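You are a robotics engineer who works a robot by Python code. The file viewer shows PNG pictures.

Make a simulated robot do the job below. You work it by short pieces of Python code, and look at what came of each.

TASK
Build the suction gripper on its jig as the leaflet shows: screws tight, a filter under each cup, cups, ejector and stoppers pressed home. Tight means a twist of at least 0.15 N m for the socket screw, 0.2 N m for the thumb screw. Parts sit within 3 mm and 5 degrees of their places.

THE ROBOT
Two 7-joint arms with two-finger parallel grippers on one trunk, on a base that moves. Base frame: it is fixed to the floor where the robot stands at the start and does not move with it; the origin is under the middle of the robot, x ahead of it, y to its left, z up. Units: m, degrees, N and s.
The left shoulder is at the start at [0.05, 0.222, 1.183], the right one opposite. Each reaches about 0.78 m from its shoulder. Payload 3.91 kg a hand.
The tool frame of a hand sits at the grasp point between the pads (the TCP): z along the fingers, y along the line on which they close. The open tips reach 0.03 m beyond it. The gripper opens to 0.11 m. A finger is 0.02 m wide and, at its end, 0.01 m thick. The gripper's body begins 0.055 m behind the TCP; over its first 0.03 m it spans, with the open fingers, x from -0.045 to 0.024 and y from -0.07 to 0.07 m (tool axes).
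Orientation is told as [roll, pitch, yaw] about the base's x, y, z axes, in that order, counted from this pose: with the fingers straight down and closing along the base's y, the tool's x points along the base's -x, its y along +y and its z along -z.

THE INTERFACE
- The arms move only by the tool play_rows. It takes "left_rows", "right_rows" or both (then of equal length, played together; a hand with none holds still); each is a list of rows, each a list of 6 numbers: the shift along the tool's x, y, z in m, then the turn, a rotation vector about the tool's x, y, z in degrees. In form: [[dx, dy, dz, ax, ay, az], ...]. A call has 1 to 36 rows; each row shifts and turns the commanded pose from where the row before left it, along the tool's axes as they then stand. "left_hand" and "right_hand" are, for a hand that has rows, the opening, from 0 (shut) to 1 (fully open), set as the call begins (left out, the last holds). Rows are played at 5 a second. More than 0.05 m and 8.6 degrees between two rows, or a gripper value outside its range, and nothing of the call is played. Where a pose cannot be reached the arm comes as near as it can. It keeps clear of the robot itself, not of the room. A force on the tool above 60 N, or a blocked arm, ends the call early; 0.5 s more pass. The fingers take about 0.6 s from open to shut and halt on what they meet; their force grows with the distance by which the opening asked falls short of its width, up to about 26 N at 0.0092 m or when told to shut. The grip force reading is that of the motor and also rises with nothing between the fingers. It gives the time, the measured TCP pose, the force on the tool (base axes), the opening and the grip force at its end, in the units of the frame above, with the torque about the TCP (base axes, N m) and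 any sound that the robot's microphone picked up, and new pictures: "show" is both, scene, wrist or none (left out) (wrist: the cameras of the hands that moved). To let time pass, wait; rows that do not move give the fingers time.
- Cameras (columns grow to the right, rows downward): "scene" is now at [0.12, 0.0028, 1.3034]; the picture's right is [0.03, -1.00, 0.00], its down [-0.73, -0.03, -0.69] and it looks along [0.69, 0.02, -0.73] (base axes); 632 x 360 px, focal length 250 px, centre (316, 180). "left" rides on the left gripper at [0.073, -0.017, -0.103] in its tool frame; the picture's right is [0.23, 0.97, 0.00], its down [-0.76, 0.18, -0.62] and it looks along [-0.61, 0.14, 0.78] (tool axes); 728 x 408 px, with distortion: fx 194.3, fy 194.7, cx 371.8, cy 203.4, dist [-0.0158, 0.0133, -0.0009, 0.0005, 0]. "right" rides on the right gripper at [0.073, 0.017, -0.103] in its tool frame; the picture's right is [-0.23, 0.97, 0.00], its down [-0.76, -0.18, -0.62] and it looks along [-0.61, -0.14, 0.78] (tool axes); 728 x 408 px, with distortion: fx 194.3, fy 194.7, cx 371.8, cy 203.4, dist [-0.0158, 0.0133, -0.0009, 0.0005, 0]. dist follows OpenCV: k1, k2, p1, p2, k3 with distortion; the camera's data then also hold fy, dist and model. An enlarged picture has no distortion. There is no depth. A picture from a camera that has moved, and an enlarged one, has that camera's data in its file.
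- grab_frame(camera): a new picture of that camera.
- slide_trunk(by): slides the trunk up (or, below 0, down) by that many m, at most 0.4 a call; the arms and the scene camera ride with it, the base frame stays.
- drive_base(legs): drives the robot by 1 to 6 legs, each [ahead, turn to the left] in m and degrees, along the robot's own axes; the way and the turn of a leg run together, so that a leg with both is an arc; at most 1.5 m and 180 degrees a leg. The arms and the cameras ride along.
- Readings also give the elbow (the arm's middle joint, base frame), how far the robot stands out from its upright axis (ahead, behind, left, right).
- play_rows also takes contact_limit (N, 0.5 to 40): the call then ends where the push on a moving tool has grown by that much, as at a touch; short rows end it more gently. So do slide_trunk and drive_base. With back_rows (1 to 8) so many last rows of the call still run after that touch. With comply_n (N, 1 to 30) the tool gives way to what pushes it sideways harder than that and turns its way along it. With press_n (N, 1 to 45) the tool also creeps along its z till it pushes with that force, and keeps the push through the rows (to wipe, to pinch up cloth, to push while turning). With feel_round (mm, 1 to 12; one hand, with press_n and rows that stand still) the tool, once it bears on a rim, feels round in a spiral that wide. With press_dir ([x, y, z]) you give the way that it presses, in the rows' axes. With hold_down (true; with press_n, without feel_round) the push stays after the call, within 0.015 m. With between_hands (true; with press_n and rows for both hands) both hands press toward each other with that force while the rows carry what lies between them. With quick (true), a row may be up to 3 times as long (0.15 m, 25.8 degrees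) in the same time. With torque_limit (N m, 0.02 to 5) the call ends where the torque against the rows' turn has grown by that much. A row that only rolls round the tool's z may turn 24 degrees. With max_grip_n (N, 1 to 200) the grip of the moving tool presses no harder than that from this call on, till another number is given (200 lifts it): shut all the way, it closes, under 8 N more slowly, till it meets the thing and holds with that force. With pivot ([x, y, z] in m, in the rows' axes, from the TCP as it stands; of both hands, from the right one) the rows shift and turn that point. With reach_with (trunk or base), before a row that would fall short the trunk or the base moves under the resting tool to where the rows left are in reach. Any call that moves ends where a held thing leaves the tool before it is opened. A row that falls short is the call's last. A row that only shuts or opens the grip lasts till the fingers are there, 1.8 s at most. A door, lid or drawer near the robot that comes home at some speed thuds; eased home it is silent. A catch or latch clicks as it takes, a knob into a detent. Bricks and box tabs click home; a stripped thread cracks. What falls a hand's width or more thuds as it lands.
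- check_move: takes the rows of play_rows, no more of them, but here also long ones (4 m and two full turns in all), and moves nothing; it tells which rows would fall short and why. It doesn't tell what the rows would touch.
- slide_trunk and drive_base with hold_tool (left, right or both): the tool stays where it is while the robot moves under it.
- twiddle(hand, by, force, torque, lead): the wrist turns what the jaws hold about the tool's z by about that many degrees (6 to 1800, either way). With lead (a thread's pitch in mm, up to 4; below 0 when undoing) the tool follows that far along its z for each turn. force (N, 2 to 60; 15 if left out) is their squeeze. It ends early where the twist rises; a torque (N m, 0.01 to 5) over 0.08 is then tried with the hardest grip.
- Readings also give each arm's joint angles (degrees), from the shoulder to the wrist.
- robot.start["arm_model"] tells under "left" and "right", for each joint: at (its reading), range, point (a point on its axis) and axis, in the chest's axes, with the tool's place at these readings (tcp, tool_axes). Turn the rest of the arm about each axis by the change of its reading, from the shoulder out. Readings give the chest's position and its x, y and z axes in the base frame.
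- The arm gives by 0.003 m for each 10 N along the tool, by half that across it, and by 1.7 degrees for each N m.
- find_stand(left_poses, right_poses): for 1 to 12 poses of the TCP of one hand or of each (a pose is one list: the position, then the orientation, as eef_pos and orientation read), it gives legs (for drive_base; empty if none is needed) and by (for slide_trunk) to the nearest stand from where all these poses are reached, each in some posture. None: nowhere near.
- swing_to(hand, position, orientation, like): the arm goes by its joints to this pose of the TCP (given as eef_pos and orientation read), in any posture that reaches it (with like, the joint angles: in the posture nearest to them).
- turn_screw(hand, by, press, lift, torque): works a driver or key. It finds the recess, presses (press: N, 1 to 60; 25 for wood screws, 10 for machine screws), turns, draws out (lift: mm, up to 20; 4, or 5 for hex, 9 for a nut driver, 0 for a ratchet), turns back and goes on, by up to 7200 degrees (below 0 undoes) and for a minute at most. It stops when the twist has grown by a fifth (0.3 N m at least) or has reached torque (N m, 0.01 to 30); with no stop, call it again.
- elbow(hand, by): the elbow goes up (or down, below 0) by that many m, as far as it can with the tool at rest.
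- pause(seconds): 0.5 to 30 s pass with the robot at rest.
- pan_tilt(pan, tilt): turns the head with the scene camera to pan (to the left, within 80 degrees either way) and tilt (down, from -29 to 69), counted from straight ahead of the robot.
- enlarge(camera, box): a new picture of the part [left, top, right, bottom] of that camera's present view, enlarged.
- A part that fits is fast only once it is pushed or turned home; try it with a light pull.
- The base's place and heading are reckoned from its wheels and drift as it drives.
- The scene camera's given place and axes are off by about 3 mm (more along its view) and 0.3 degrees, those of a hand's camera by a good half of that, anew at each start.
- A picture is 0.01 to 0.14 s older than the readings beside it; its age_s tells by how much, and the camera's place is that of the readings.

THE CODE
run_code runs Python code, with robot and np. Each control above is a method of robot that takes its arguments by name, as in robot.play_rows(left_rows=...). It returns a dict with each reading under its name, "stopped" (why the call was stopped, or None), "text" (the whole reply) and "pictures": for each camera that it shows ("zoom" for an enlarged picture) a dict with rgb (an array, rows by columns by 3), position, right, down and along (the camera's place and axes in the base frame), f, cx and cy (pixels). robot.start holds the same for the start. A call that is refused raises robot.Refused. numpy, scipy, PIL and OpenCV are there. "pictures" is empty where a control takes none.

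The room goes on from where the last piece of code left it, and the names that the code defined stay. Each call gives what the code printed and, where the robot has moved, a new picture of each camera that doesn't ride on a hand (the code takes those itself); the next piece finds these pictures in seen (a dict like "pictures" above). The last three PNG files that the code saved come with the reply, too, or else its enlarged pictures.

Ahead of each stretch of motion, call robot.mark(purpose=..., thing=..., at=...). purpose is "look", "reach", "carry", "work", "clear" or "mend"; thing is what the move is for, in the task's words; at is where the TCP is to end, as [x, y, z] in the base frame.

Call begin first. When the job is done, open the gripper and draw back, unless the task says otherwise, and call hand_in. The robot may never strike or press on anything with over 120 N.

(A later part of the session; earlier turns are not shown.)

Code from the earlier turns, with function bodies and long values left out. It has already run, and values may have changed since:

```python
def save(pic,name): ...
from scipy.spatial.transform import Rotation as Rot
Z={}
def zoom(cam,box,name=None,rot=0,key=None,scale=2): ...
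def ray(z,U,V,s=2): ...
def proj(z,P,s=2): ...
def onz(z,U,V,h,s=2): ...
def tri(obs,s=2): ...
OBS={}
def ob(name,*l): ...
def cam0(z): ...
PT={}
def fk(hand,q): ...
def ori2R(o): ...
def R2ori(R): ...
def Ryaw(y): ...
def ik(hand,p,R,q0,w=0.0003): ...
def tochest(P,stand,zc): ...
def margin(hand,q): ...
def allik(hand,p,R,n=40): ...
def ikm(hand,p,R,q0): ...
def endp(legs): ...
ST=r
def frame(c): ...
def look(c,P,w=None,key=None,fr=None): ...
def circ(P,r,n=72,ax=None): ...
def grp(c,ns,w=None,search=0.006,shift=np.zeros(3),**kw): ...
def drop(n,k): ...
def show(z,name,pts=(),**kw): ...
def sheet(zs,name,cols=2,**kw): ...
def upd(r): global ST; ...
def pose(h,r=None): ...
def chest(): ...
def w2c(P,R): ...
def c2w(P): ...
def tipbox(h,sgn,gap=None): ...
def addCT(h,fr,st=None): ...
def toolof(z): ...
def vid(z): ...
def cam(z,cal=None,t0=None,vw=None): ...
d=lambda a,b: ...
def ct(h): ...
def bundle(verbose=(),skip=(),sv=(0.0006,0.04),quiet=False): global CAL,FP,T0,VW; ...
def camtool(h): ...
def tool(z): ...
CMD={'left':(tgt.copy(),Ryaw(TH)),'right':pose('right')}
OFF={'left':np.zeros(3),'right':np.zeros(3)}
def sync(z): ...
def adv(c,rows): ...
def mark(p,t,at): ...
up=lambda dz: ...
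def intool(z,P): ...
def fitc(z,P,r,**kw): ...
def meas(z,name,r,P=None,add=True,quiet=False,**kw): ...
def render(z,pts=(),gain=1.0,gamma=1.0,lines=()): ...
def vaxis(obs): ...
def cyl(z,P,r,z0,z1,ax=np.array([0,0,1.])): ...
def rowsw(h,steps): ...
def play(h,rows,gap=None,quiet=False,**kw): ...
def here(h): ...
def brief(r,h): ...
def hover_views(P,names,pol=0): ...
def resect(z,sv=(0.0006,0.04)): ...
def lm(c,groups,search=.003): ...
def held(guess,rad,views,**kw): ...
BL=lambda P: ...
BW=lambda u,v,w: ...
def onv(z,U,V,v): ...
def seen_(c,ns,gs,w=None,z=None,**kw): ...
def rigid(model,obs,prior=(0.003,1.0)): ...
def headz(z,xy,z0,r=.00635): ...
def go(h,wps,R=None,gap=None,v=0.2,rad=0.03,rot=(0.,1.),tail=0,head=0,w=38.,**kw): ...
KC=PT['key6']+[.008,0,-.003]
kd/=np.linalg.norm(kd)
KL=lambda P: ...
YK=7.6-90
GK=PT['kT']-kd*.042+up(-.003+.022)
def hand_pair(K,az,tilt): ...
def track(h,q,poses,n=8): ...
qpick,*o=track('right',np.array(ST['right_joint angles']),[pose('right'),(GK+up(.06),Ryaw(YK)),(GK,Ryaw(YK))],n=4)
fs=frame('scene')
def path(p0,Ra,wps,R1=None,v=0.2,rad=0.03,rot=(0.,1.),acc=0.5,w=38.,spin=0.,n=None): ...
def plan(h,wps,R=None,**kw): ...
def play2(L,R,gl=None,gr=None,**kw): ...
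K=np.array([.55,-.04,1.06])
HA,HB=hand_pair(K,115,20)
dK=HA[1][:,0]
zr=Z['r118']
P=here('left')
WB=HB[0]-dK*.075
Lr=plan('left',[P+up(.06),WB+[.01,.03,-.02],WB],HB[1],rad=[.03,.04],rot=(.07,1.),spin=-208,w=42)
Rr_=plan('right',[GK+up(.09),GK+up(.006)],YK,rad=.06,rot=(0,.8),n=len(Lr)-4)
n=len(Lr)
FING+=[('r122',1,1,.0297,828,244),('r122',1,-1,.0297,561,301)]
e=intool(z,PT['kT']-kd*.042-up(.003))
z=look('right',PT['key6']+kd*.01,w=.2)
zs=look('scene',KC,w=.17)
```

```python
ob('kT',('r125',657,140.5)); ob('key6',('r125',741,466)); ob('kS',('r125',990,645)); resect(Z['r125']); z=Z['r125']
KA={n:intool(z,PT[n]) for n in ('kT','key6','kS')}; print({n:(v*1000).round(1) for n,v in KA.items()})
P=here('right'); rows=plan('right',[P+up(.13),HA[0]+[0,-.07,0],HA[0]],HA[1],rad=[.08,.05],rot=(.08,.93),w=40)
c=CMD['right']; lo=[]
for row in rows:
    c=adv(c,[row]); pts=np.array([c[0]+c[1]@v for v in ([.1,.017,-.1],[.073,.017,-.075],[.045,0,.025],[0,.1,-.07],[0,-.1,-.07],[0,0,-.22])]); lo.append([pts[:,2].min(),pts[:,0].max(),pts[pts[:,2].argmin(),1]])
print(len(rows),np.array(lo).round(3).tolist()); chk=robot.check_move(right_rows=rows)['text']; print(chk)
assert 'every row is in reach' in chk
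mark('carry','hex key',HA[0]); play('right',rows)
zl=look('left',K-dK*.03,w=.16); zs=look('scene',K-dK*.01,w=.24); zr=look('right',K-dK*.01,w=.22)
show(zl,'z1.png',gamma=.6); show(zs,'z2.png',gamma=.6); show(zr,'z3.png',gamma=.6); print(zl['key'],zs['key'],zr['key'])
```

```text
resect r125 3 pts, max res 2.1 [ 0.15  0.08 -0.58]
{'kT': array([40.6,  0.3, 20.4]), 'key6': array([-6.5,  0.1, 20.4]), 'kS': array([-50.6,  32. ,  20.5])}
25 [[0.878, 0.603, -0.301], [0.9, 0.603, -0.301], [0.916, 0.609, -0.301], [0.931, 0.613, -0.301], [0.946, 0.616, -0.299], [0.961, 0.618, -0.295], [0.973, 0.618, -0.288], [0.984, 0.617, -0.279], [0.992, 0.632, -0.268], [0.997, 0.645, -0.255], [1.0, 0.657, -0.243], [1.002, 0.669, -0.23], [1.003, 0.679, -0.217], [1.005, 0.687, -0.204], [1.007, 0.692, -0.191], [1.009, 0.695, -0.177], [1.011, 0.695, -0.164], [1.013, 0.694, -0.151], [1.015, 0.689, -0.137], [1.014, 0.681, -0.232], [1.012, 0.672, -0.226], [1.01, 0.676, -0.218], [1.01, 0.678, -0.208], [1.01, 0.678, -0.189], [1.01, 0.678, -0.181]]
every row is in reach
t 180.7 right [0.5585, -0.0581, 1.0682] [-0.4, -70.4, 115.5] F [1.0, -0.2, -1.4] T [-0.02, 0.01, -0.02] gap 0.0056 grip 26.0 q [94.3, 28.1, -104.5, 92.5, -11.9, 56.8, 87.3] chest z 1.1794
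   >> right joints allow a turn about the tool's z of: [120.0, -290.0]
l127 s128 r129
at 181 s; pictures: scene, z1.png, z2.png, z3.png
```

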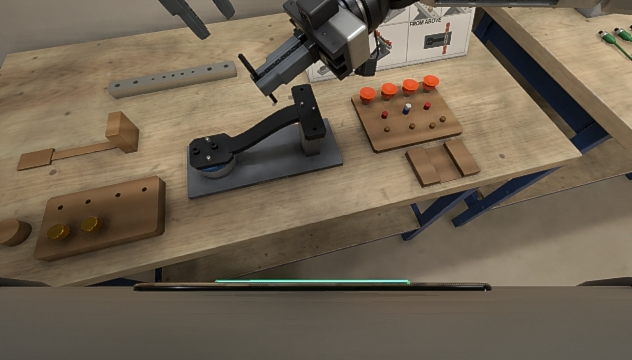

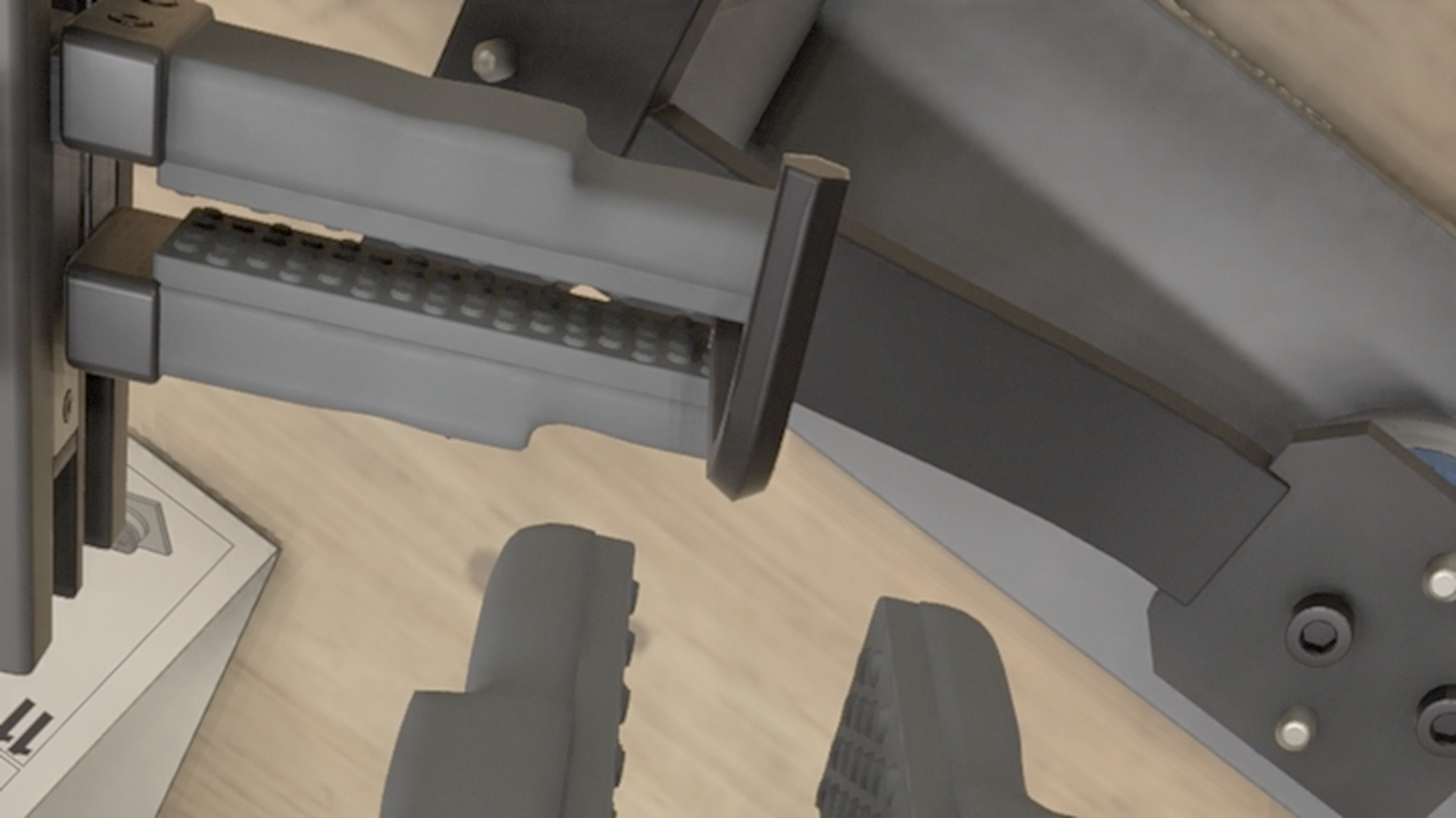

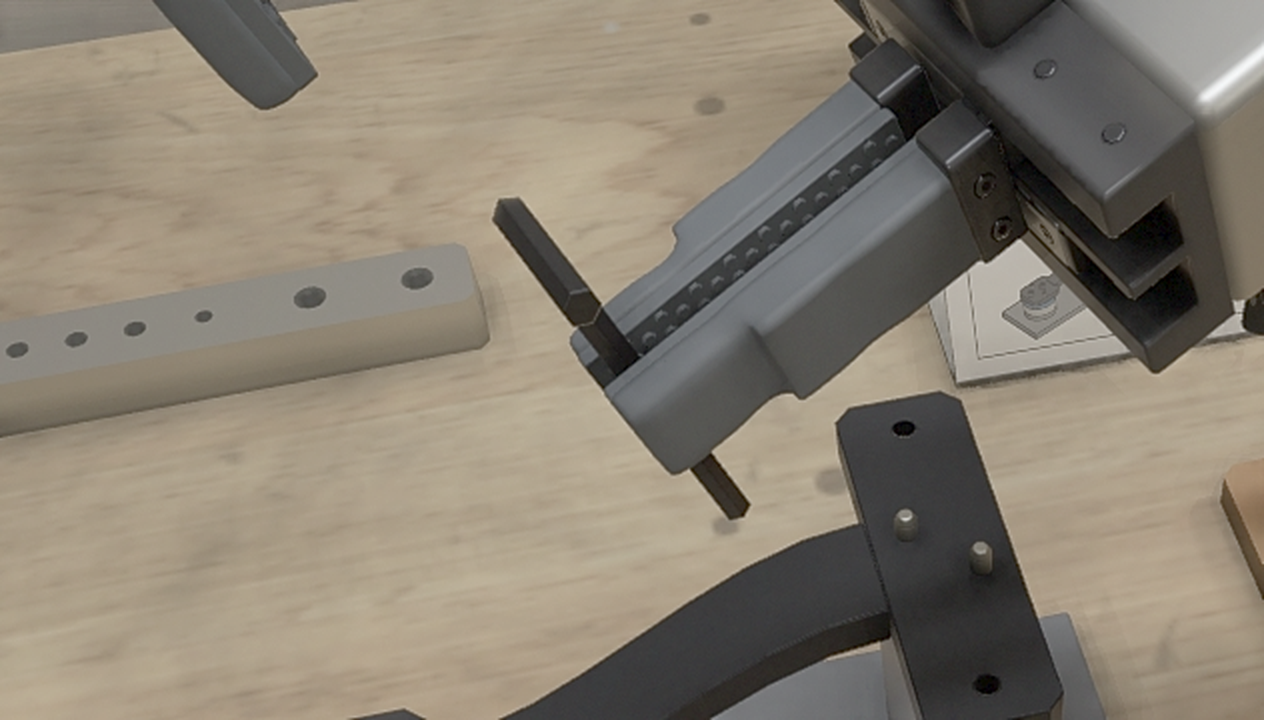

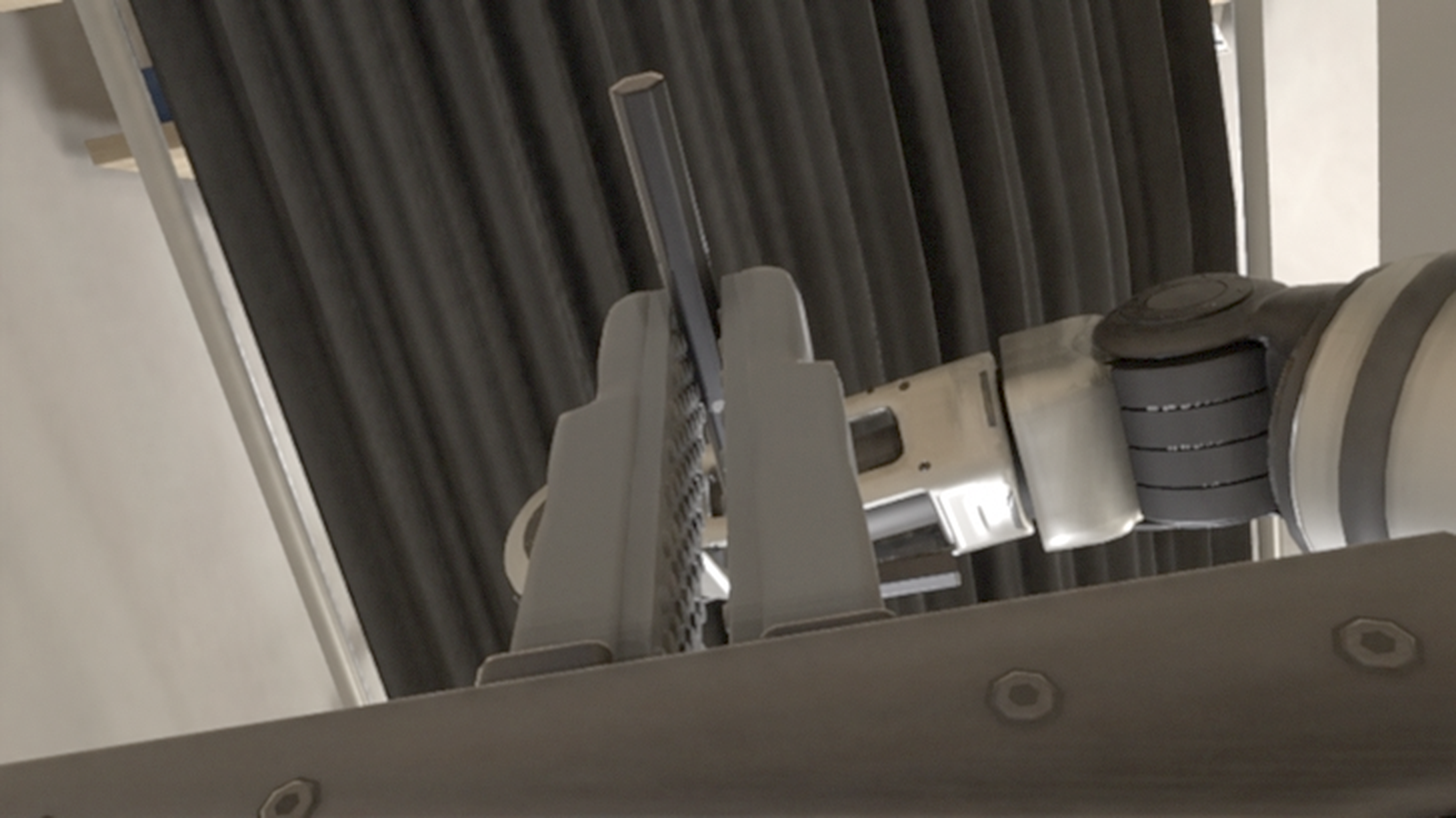

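```python
a=lm('left',[['jhN'],['phB','phA']]); b=lm('scene',[['b7','b8'],['jhN'],['cup1','cup2'],['phA','phB']])
sheet(a,'z1.png',gamma=.6)
PA,RA=tool(Z['r129']); print('right tool',PA,R2ori(RA))
km={'T':PA+RA@(KA['kT']+[0,0,.003]),'S':PA+RA@(KA['kS']+[0,0,.003])}; km['B']=km['T']-RA[:,0]*.0911
KM=rigid(km,[('S','l127',817,167),('S','s128',583,307),('T','s128',738,511),('T','r129',637,83.5)],prior=(.001,.5))
sync(Z['l127'])
for n in KM: print(n,intool(Z['l127'],KM[n])*1000)
ln=[[KM['T'],KM['B'],KM['S']]]
sheet([Z['l127'],Z['s128']],'z2.png',gamma=.6,lines=ln)
```

```text
jhN l130 d [ 0.33 -0.77] r 2.89 e 0.06 
phB l131 d [ 0.59 -1.65] r 4.36 e 0.04 
phA l131 d [ 0.61 -1.91] r 4.34 e 0.05 
resect l131 3 pts, max res 0.4 [ 0.56  0.57 -0.73]
b7 s132 d [0.03 0.01] r 6.04 e 0.06 
b8 s132 d [ 0.06 -0.1 ] r 6.05 e 0.07 
jhN s133 d [ 0.09 -0.18] r 3.12 e 0.03 
cup1 s134 d [-0.03 -0.04] r 17.44 e 0.05 
cup2 s134 d [-0.04 -0.04] r 17.43 e 0.07 
phA s135 d [0.1  0.14] r 4.48 e 0.04 
phB s135 d [0.07 0.15] r 4.47 e 0.04 
resect s135 7 pts, max res 0.5 [-0.18  0.13  0.08]
right tool [ 0.5589 -0.0568  1.0696] [ -0.4985 -70.3832 115.4847]
rigid: shift [ 0.01 -1.06 -0.54] turn [-0.16 -0.14 -0.03] res mm [-0.46  0.05 -0.1   0.32 -0.15 -0.83  0.38 -0.19]
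tool [ 0.5311 -0.0018  1.1747] [-20.09   0.03  24.62] off mm [-1.08  1.54  2.66] cmd ori [-20.   0.  25.]
T [ -1.8406   0.952  161.0596]
S [30.4539  0.477  70.0024]
B [-1.2644  0.5199 69.9624]
at 181 s; pictures: z1.png, z2.png
```

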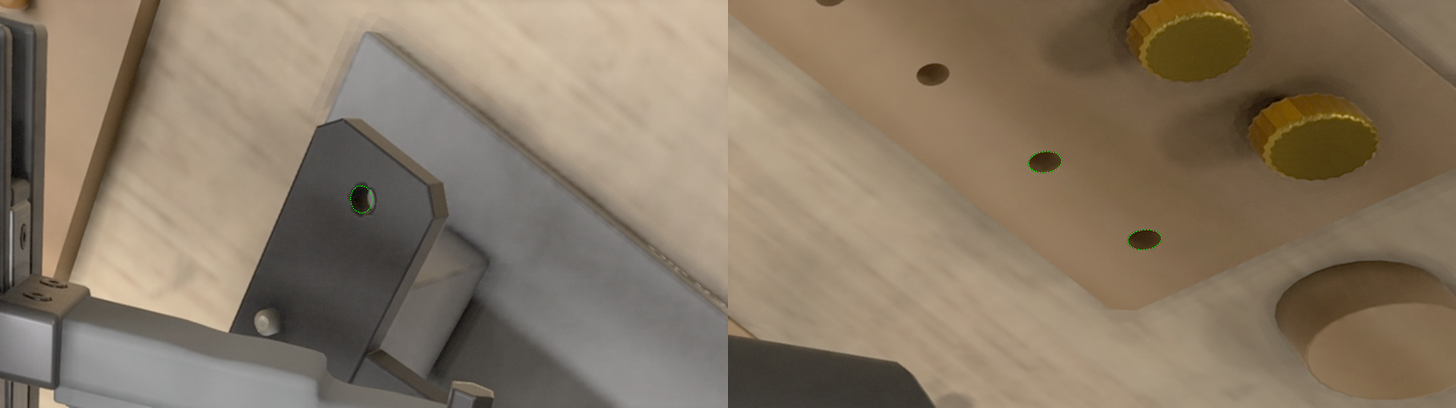

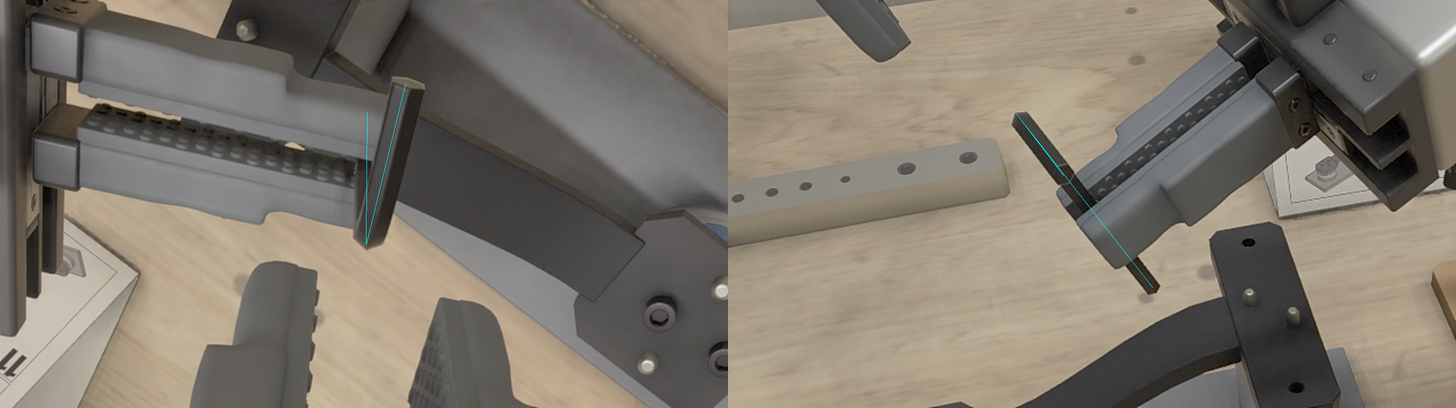

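```python
z=Z['l127']; PB,RB=tool(z); d_=(KM['T']-KM['B']); d_/=np.linalg.norm(d_); s_=KM['S']-KM['B']; s_-=d_*(s_@d_); s_/=np.linalg.norm(s_)
Rk=np.stack([s_,np.cross(d_,s_),d_],1); dR=RB.T@Rk; print(np.degrees(Rot.from_matrix(dR).as_rotvec()))
tg=KM['T']-d_*.086
WAIT=(CMD['left'][0].copy(),CMD['left'][1].copy())
rows=plan('left',[tg-d_*.045,tg],CMD['left'][1]@dR,v=.08,rot=(0,.4),rad=.02)
chk=robot.check_move(left_rows=rows)['text']; print(len(rows),chk)
assert 'every row is in reach' in chk
mark('reach','hex key',tg); play('left',rows)
zl=look('left',K-dK*.035); zs=look('scene',K-dK*.02,w=.2); show(zl,'z1.png',gamma=.6); show(zs,'z2.png',gamma=.6); print(zl['key'],zs['key'],ST['right_wrist_force'],ST['right_eef_pos'])
```

```text
[-0.2715 -0.3626 -0.077 ]
6 every row is in reach
t 182.3 left [0.5425, -0.025, 1.1034] [-20.0, 0.0, 24.7] F [-0.3, -0.8, 0.2] T [0.03, 0.01, 0.0] gap 0.0186 grip 0.1 q [91.3, 41.7, -68.0, 127.1, 95.1, -90.0, 118.7] chest z 1.1786
   >> left joints allow a turn about the tool's z of: [290.0, -50.0]
l136 s137 [0.6, 0.6, -0.4] [0.5588, -0.0578, 1.0685]
at 182 s; pictures: scene, z1.png, z2.png
```

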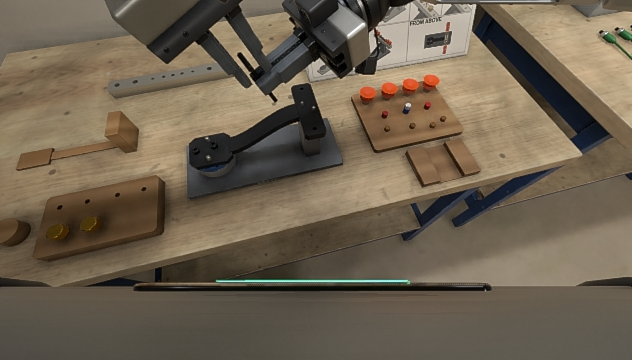

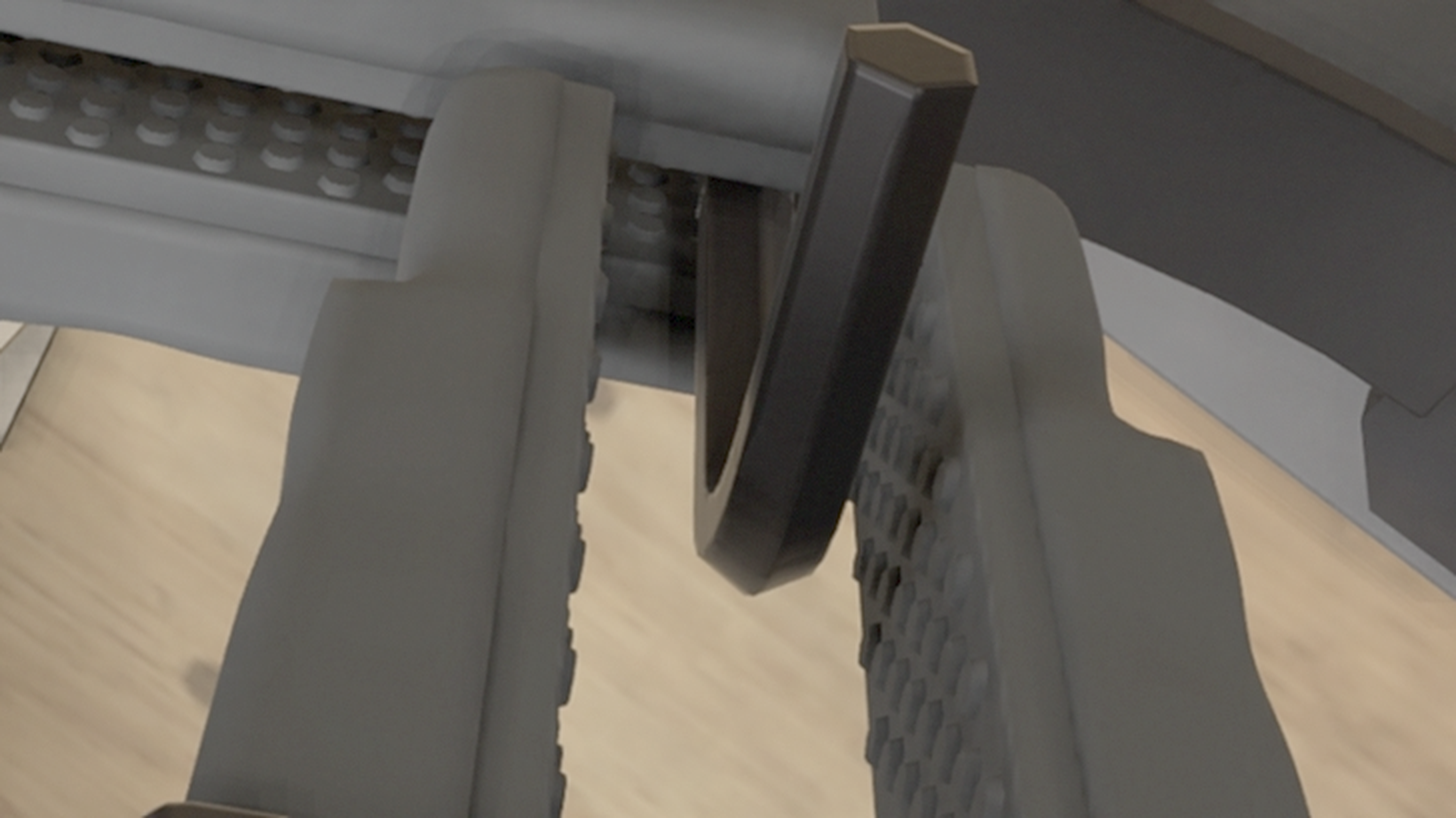

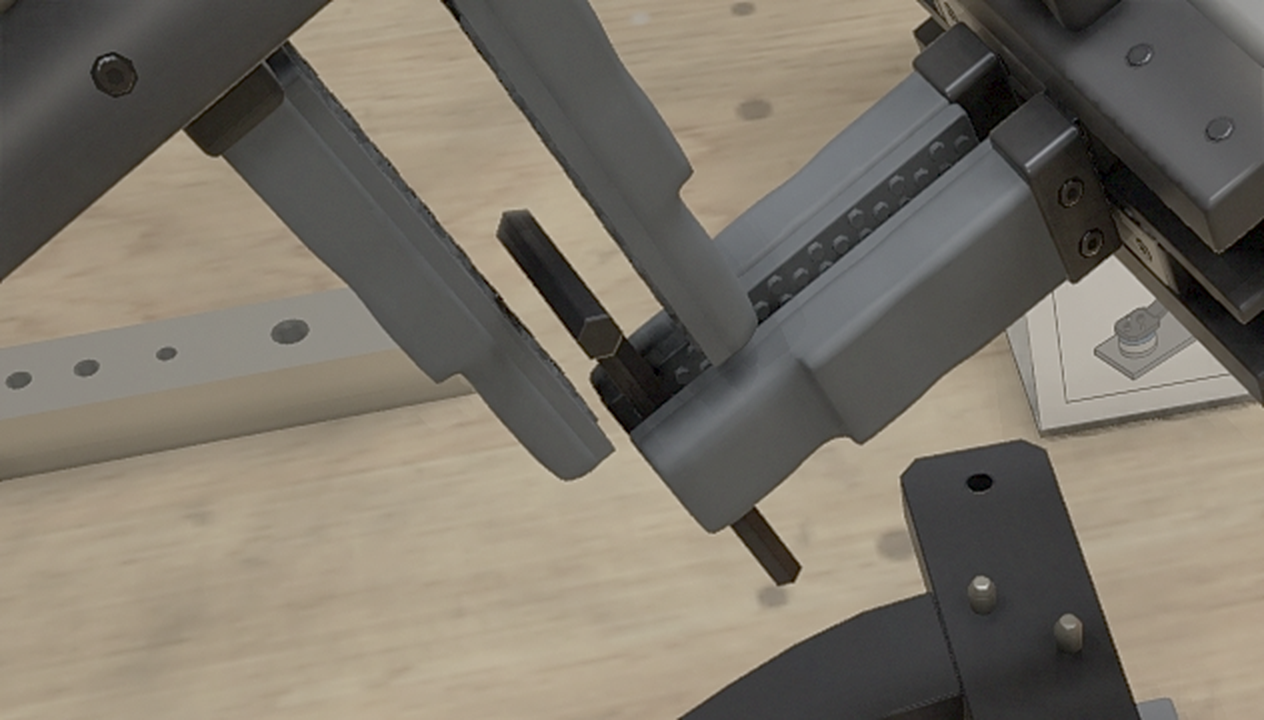

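```python
z=Z['l136']; a=lm('left',[['jhN'],['phB','phA']]); sync(z)
def tray(z,U,V):
    P,R=tool(z); p,d=ray(z,U,V); return R.T@(p-P),R.T@d
for n in KM: print(n,intool(z,KM[n])*1000)
p,d=tray(z,912,56); print('S at z=-5',(p+d*(-.005-p[2])/d[2])*1000)
b=lm('scene',[['jhN'],['cup1','cup2']]); S_,res=tri([('l136',912,56),('s137',599,337)]); print('S tri',intool(z,S_)*1000,res)
```

```text
jhN l138 d [ 0.29 -0.62] r 2.65 e 0.10 REJECTED
phB l139 d [ 0.45 -0.25] r 4.41 e 0.03 
phA l139 d [ 0.51 -0.26] r 4.41 e 0.03 
resect l139 2 pts, max res 0.2 [ 0.26 -0.08 -0.27]
tool [ 0.5429 -0.025   1.1037] [-19.98   0.03  24.63] off mm [-1.02  0.78  2.41] cmd ori [-19.73  -0.31  25.2 ]
T [-0.8003  0.8324 85.5193]
S [31.4869  0.5329 -5.5411]
B [-0.2314  0.5698 -5.5785]
S at z=-5 [31.1155  1.1027 -5.    ]
jhN s140 d [ 0.13 -0.12] r 3.12 e 0.03 
cup1 s141 d [-0.01 -0.01] r 17.41 e 0.05 
cup2 s141 d [-0.02  0.01] r 17.42 e 0.05 
resect s141 3 pts, max res 0.3 [-0.1   0.15 -0.17]
S tri [31.9339  0.8169 -6.9939] [0.08, 0.08]
at 182 s; pictures: 380_zoom.png, 382_zoom.png, 383_zoom.png
```

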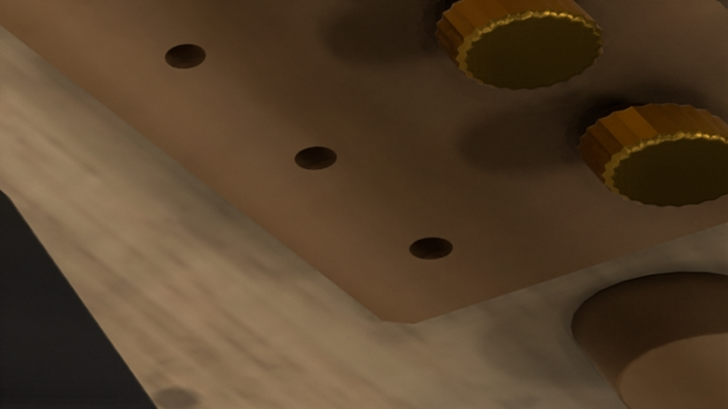

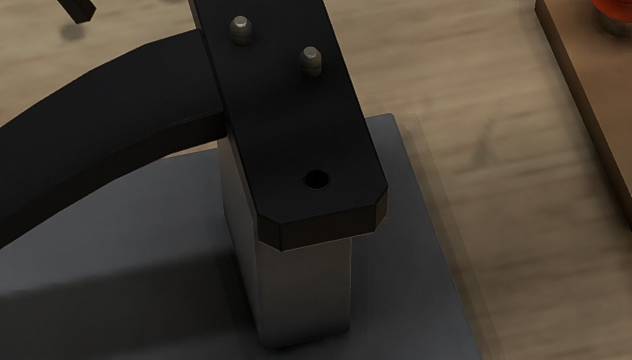

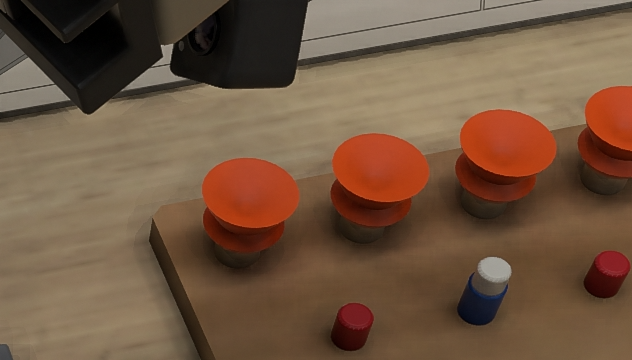

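```python
z=Z['l111']; PT['sL']=PT['pL']+up(.008); Q,rr,_=fitc(z,PT['sL']-up(.0003),.0064,pol=0,search=.003,band=.0004); OBS['sL']=[('l111',*proj(z,Q+up(.0003)))]; resect(z)
hR=headz(z,PT['pR'][:2],PT['pR'][2]+.011)
def hexang(z,c,pix):
    a=[np.degrees(np.arctan2(*(onz(z,*p,c[2]-.0003)-c)[[1,0]])) for p in pix]; m=np.degrees(np.angle(np.mean(np.exp(6j*np.radians(a))))/6); print(np.round(a,1),'vertex dir mod 60:',round(m,1)); return m
aR_=hexang(z,np.r_[PT['pR'][:2],hR],[(722,503),(774,491),(677,473)]); aL_=hexang(z,PT['sL'],[(224,446),(275,430),(179,420)])
mark('reach','hex key',here('left'))
play('left',[[-.0003,.00075,0,0,-.3,0]],quiet=True); play('left',[[0]*6],gap=0,max_grip_n=200)
print('right force',ST['right_wrist_force'])
z0=look('left',K-dK*.035)
mark('clear','hex key',here('right')); play('right',[[0]*6],gap=.03)
REL=(CMD['left'][0].copy(),CMD['left'][1].copy(),CMD['right'][0].copy(),CMD['right'][1].copy())
zA=HA[1][:,2]; P=here('left'); YS=aR_+60*np.round((25-aR_)/60); H=np.r_[PT['pR'][:2],hR+.007+.0845]; print('yaw',YS)
Lr=plan('left',[P+zA*.05+up(.017),H+up(.045),H],YS,rad=[.03,.03],rot=(.15,.85),v=.15)
Rr_=plan('right',[here('right')-zA*.08],n=len(Lr)//2,v=.1)
mark('carry','hex key',H); play2(Lr,Rr_)
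z=look('left',np.r_[PT['pR'][:2],hR+.012]); zs=look('scene',np.r_[PT['pR'][:2],hR+.012]); show(z,'z1.png',gamma=.6); show(zs,'z2.png',gamma=.6); print(z['key'],zs['key'])
z2=look('left',H-up(.01)); sheet([z0,z2],'z3.png',gamma=.6); print(z2['key'])
```

```text
resect l111 1 pts, max res 0.2 [-0.39  0.58  0.01]
l111 head top z 0.9225 lateral 0.07 r 6.52 e 0.02
[ 178.7 -122.8  117.9] vertex dir mod 60: -2.1
[-178.  -116.1  124.9] vertex dir mod 60: 3.6
t 183.3 left [0.542, -0.024, 1.1039] [-19.9, -0.7, 25.3] F [-0.4, -0.2, -0.1] T [-0.02, 0.02, 0.0] gap 0.0055 grip 25.9 q [91.6, 41.5, -68.2, 127.5, 94.6, -90.3, 119.6] chest z 1.1786
   >> left joints allow a turn about the tool's z of: [290.0, -50.0]
right force [-0.6, -0.4, -0.3]
t 183.9 right [0.5588, -0.0579, 1.0684] [0.2, -70.0, 114.7] F [-0.2, -0.3, 0.4] T [0.02, 0.03, 0.01] gap 0.0296 grip 0.0 q [94.8, 27.9, -104.7, 92.4, -12.0, 56.9, 87.8] chest z 1.1786
   >> right joints allow a turn about the tool's z of: [120.0, -290.0]
yaw -2.0634805828878835
t 186.5 left [0.5728, 0.073, 1.0131] [-0.2, -0.2, -2.3] F [0.5, 0.5, 1.3] T [0.02, 0.0, 0.0] gap 0.0055 grip 25.9 q [81.7, 51.1, -75.1, 122.3, 89.9, -99.7, 75.9] chest z 1.1787
   >> left joints allow a turn about the tool's z of: [240.0, -90.0] | right joints allow a turn about the tool's z of: [110.0, -290.0]
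t 186.5 right [0.5915, -0.1251, 1.0971] [0.3, -70.0, 114.7] F [0.4, -0.4, 0.2] T [-0.06, -0.01, -0.02] gap 0.0296 grip 0.0 q [97.0, 33.6, -103.6, 84.8, -11.4, 70.6, 87.2] chest z 1.1787
   >> left joints allow a turn about the tool's z of: [240.0, -90.0] | right joints allow a turn about the tool's z of: [110.0, -290.0]
l143 s144
l145
at 186 s; pictures: scene, z1.png, z2.png, z3.png
```

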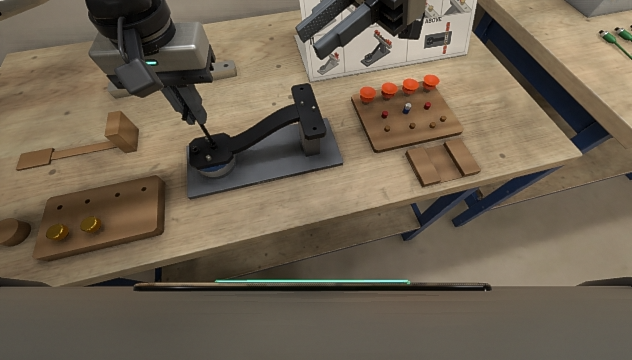

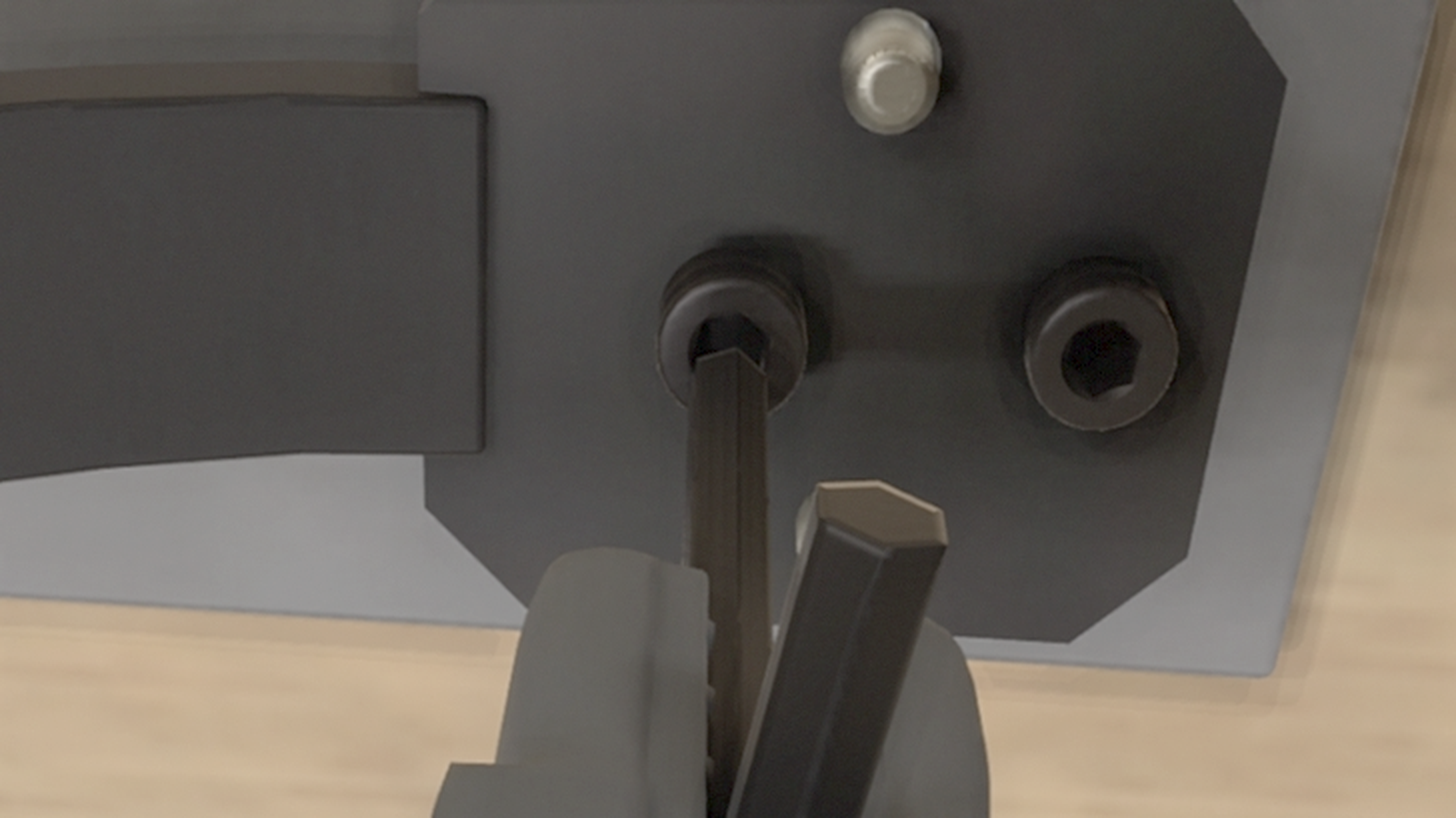

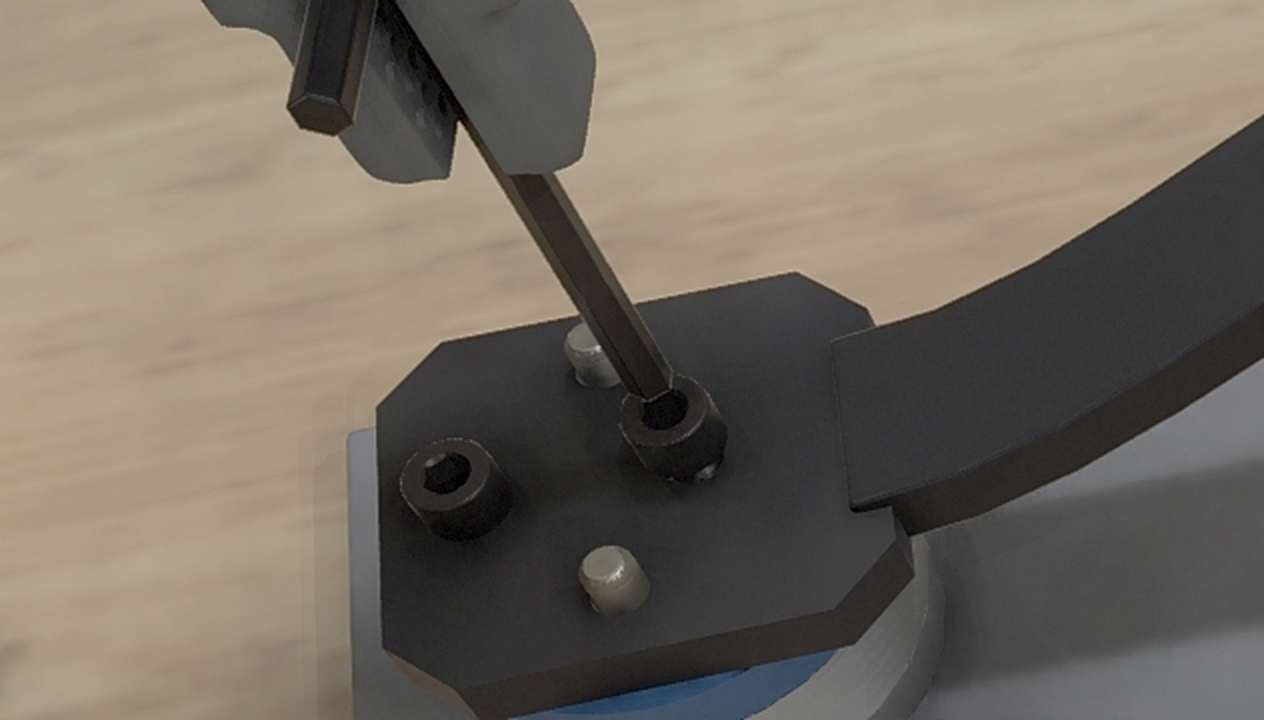

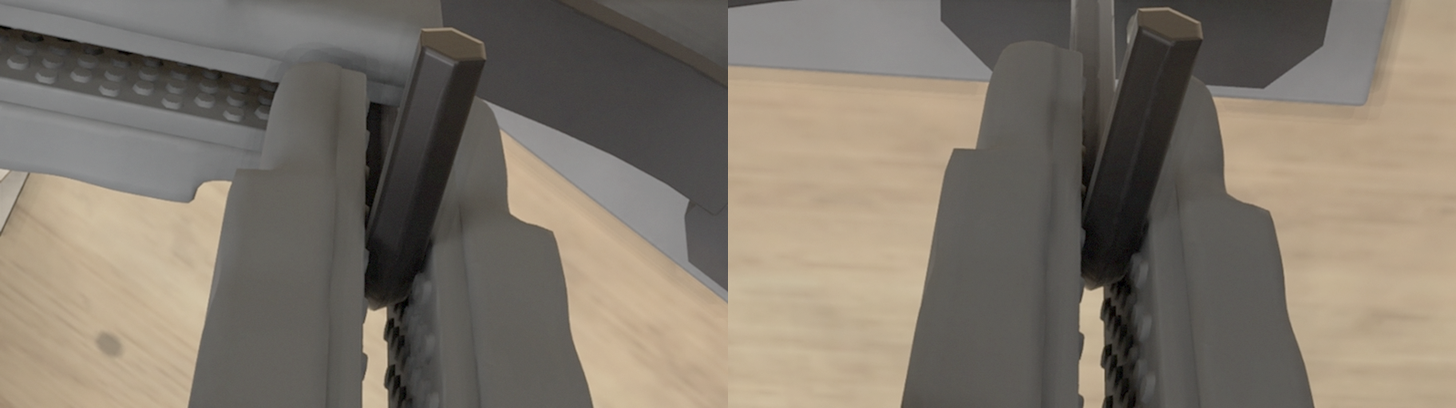

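```python
def headlm(z,n):
    Q,rr,e_=fitc(z,PT[n]-up(.0003),.0064,pol=0,search=.002,band=.0004); print(n,z['key'],((Q-PT[n])[:2]*1000).round(2),'r %.2f e %.2f'%(rr*1000,e_))
    if abs(rr-.0064)<.0003: OBS[n]=[o for o in OBS.get(n,[]) if o[0]!=z['key']]+[(z['key'],*proj(z,Q+up(.0003)))]
z=Z['l143']; headlm(z,'sL'); headlm(Z['s144'],'sL'); a=lm('left',[['phB','phA']]); b=lm('scene',[['jhN'],['phA','phB']]); sync(z)
P,R=tool(z)
V,res=tri([('l143',736,347),('s144',646,402)]); print('vertex in tool',intool(z,V)*1000,res)
S_,res=tri([('l143',881,514),('s144',320,113)]); print('S in tool',intool(z,S_)*1000,res)
x,res=vaxis([('l143',729,400),('s144',628,340)]); print('axis',intool(z,np.r_[x,V[2]+.005])*1000,'to socket',(PT['pR'][:2]-x)*1000)
T_=V-R[:,0]*.00346; print('tip',T_,'to socket',(np.r_[PT['pR'][:2],hR]-T_)*1000)
```

```text
sL l143 [0.26 0.11] r 6.43 e 0.06
sL s144 [0.24 0.19] r 6.50 e 0.06
phB l146 d [ 0.04 -0.72] r 4.45 e 0.03 
phA l146 d [ 0.07 -0.97] r 4.45 e 0.03 
resect l146 3 pts, max res 1.1 [-0.18  0.04 -0.69]
jhN s147 d [ 0.01 -0.09] r 3.09 e 0.04 
phA s148 d [-0.04  0.21] r 4.47 e 0.04 
phB s148 d [-0.04  0.27] r 4.47 e 0.04 
resect s148 7 pts, max res 1.0 [-0.2   0.15  0.02]
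tool [0.5727 0.0736 1.0136] [-0.06 -0.19 -2.22] off mm [-0.01  0.9   2.03] cmd ori [-0.    0.   -2.06]
vertex in tool [ 4.2787 -0.2319 85.1111] [0.02, 0.02]
S in tool [31.6997 -0.5195 -7.1564] [0.24, 0.24]
axis [-2.0689  0.6138 80.131 ] to socket [-3.3587 -0.5624]
tip [0.5721 0.0733 0.9285] to socket [-0.4565  0.1762 -6.0108]
at 186 s; pictures: 398_zoom.png, 400_zoom.png, 401_zoom.png
```

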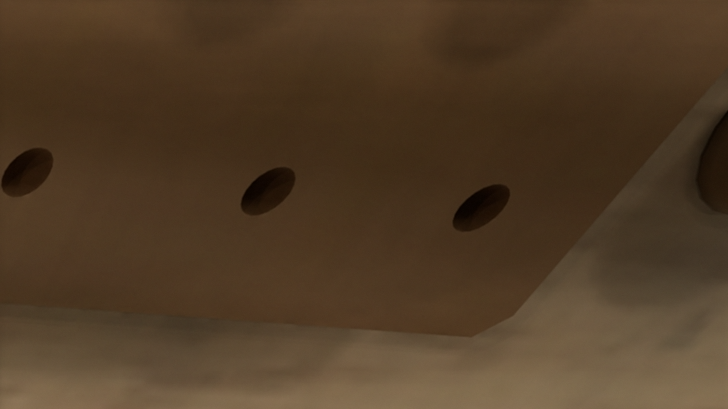

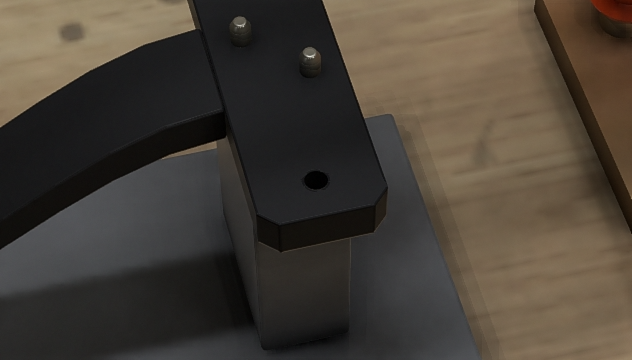

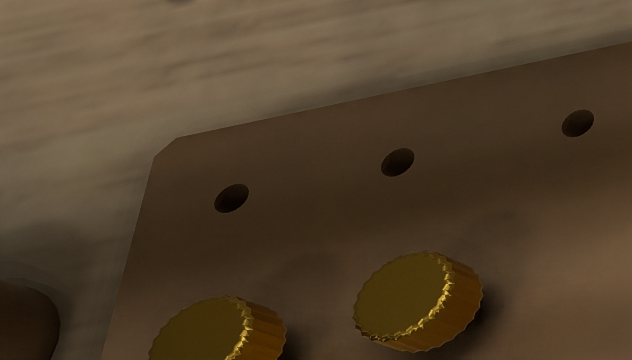

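```python
mark('work','second socket screw, with the hex key',here('left')-up(.014))
r=upd(robot.turn_screw(hand='left',by=1800,press=7,lift=5,torque=0.25)); brief(r,'left')
z=look('left',np.r_[PT['pR'][:2],hR+.005]); zs=look('scene',np.r_[PT['pR'][:2],hR+.008]); show(z,'z1.png',gamma=.6); show(zs,'z2.png',gamma=.6); print(z['key'],zs['key'])
z2=look('left',pose('left')[0]-up(.01)); sheet([Z['l145'],z2],'z3.png',gamma=.6); print(z2['key'])
```

```text
t 225.7 left [0.5758, 0.0735, 1.0073] [0.2, 2.6, -7.0] F [-0.4, -0.5, 4.7] T [0.02, 0.04, 0.01] gap 0.0055 grip 26.3 q [79.1, 49.9, -74.0, 119.3, 90.1, -101.1, 69.4] chest z 1.1821
   >> turned: 0.0 | stopped: the bit has found no recess
l149 s150
l151
at 226 s; pictures: scene, z1.png, z2.png, z3.png
```

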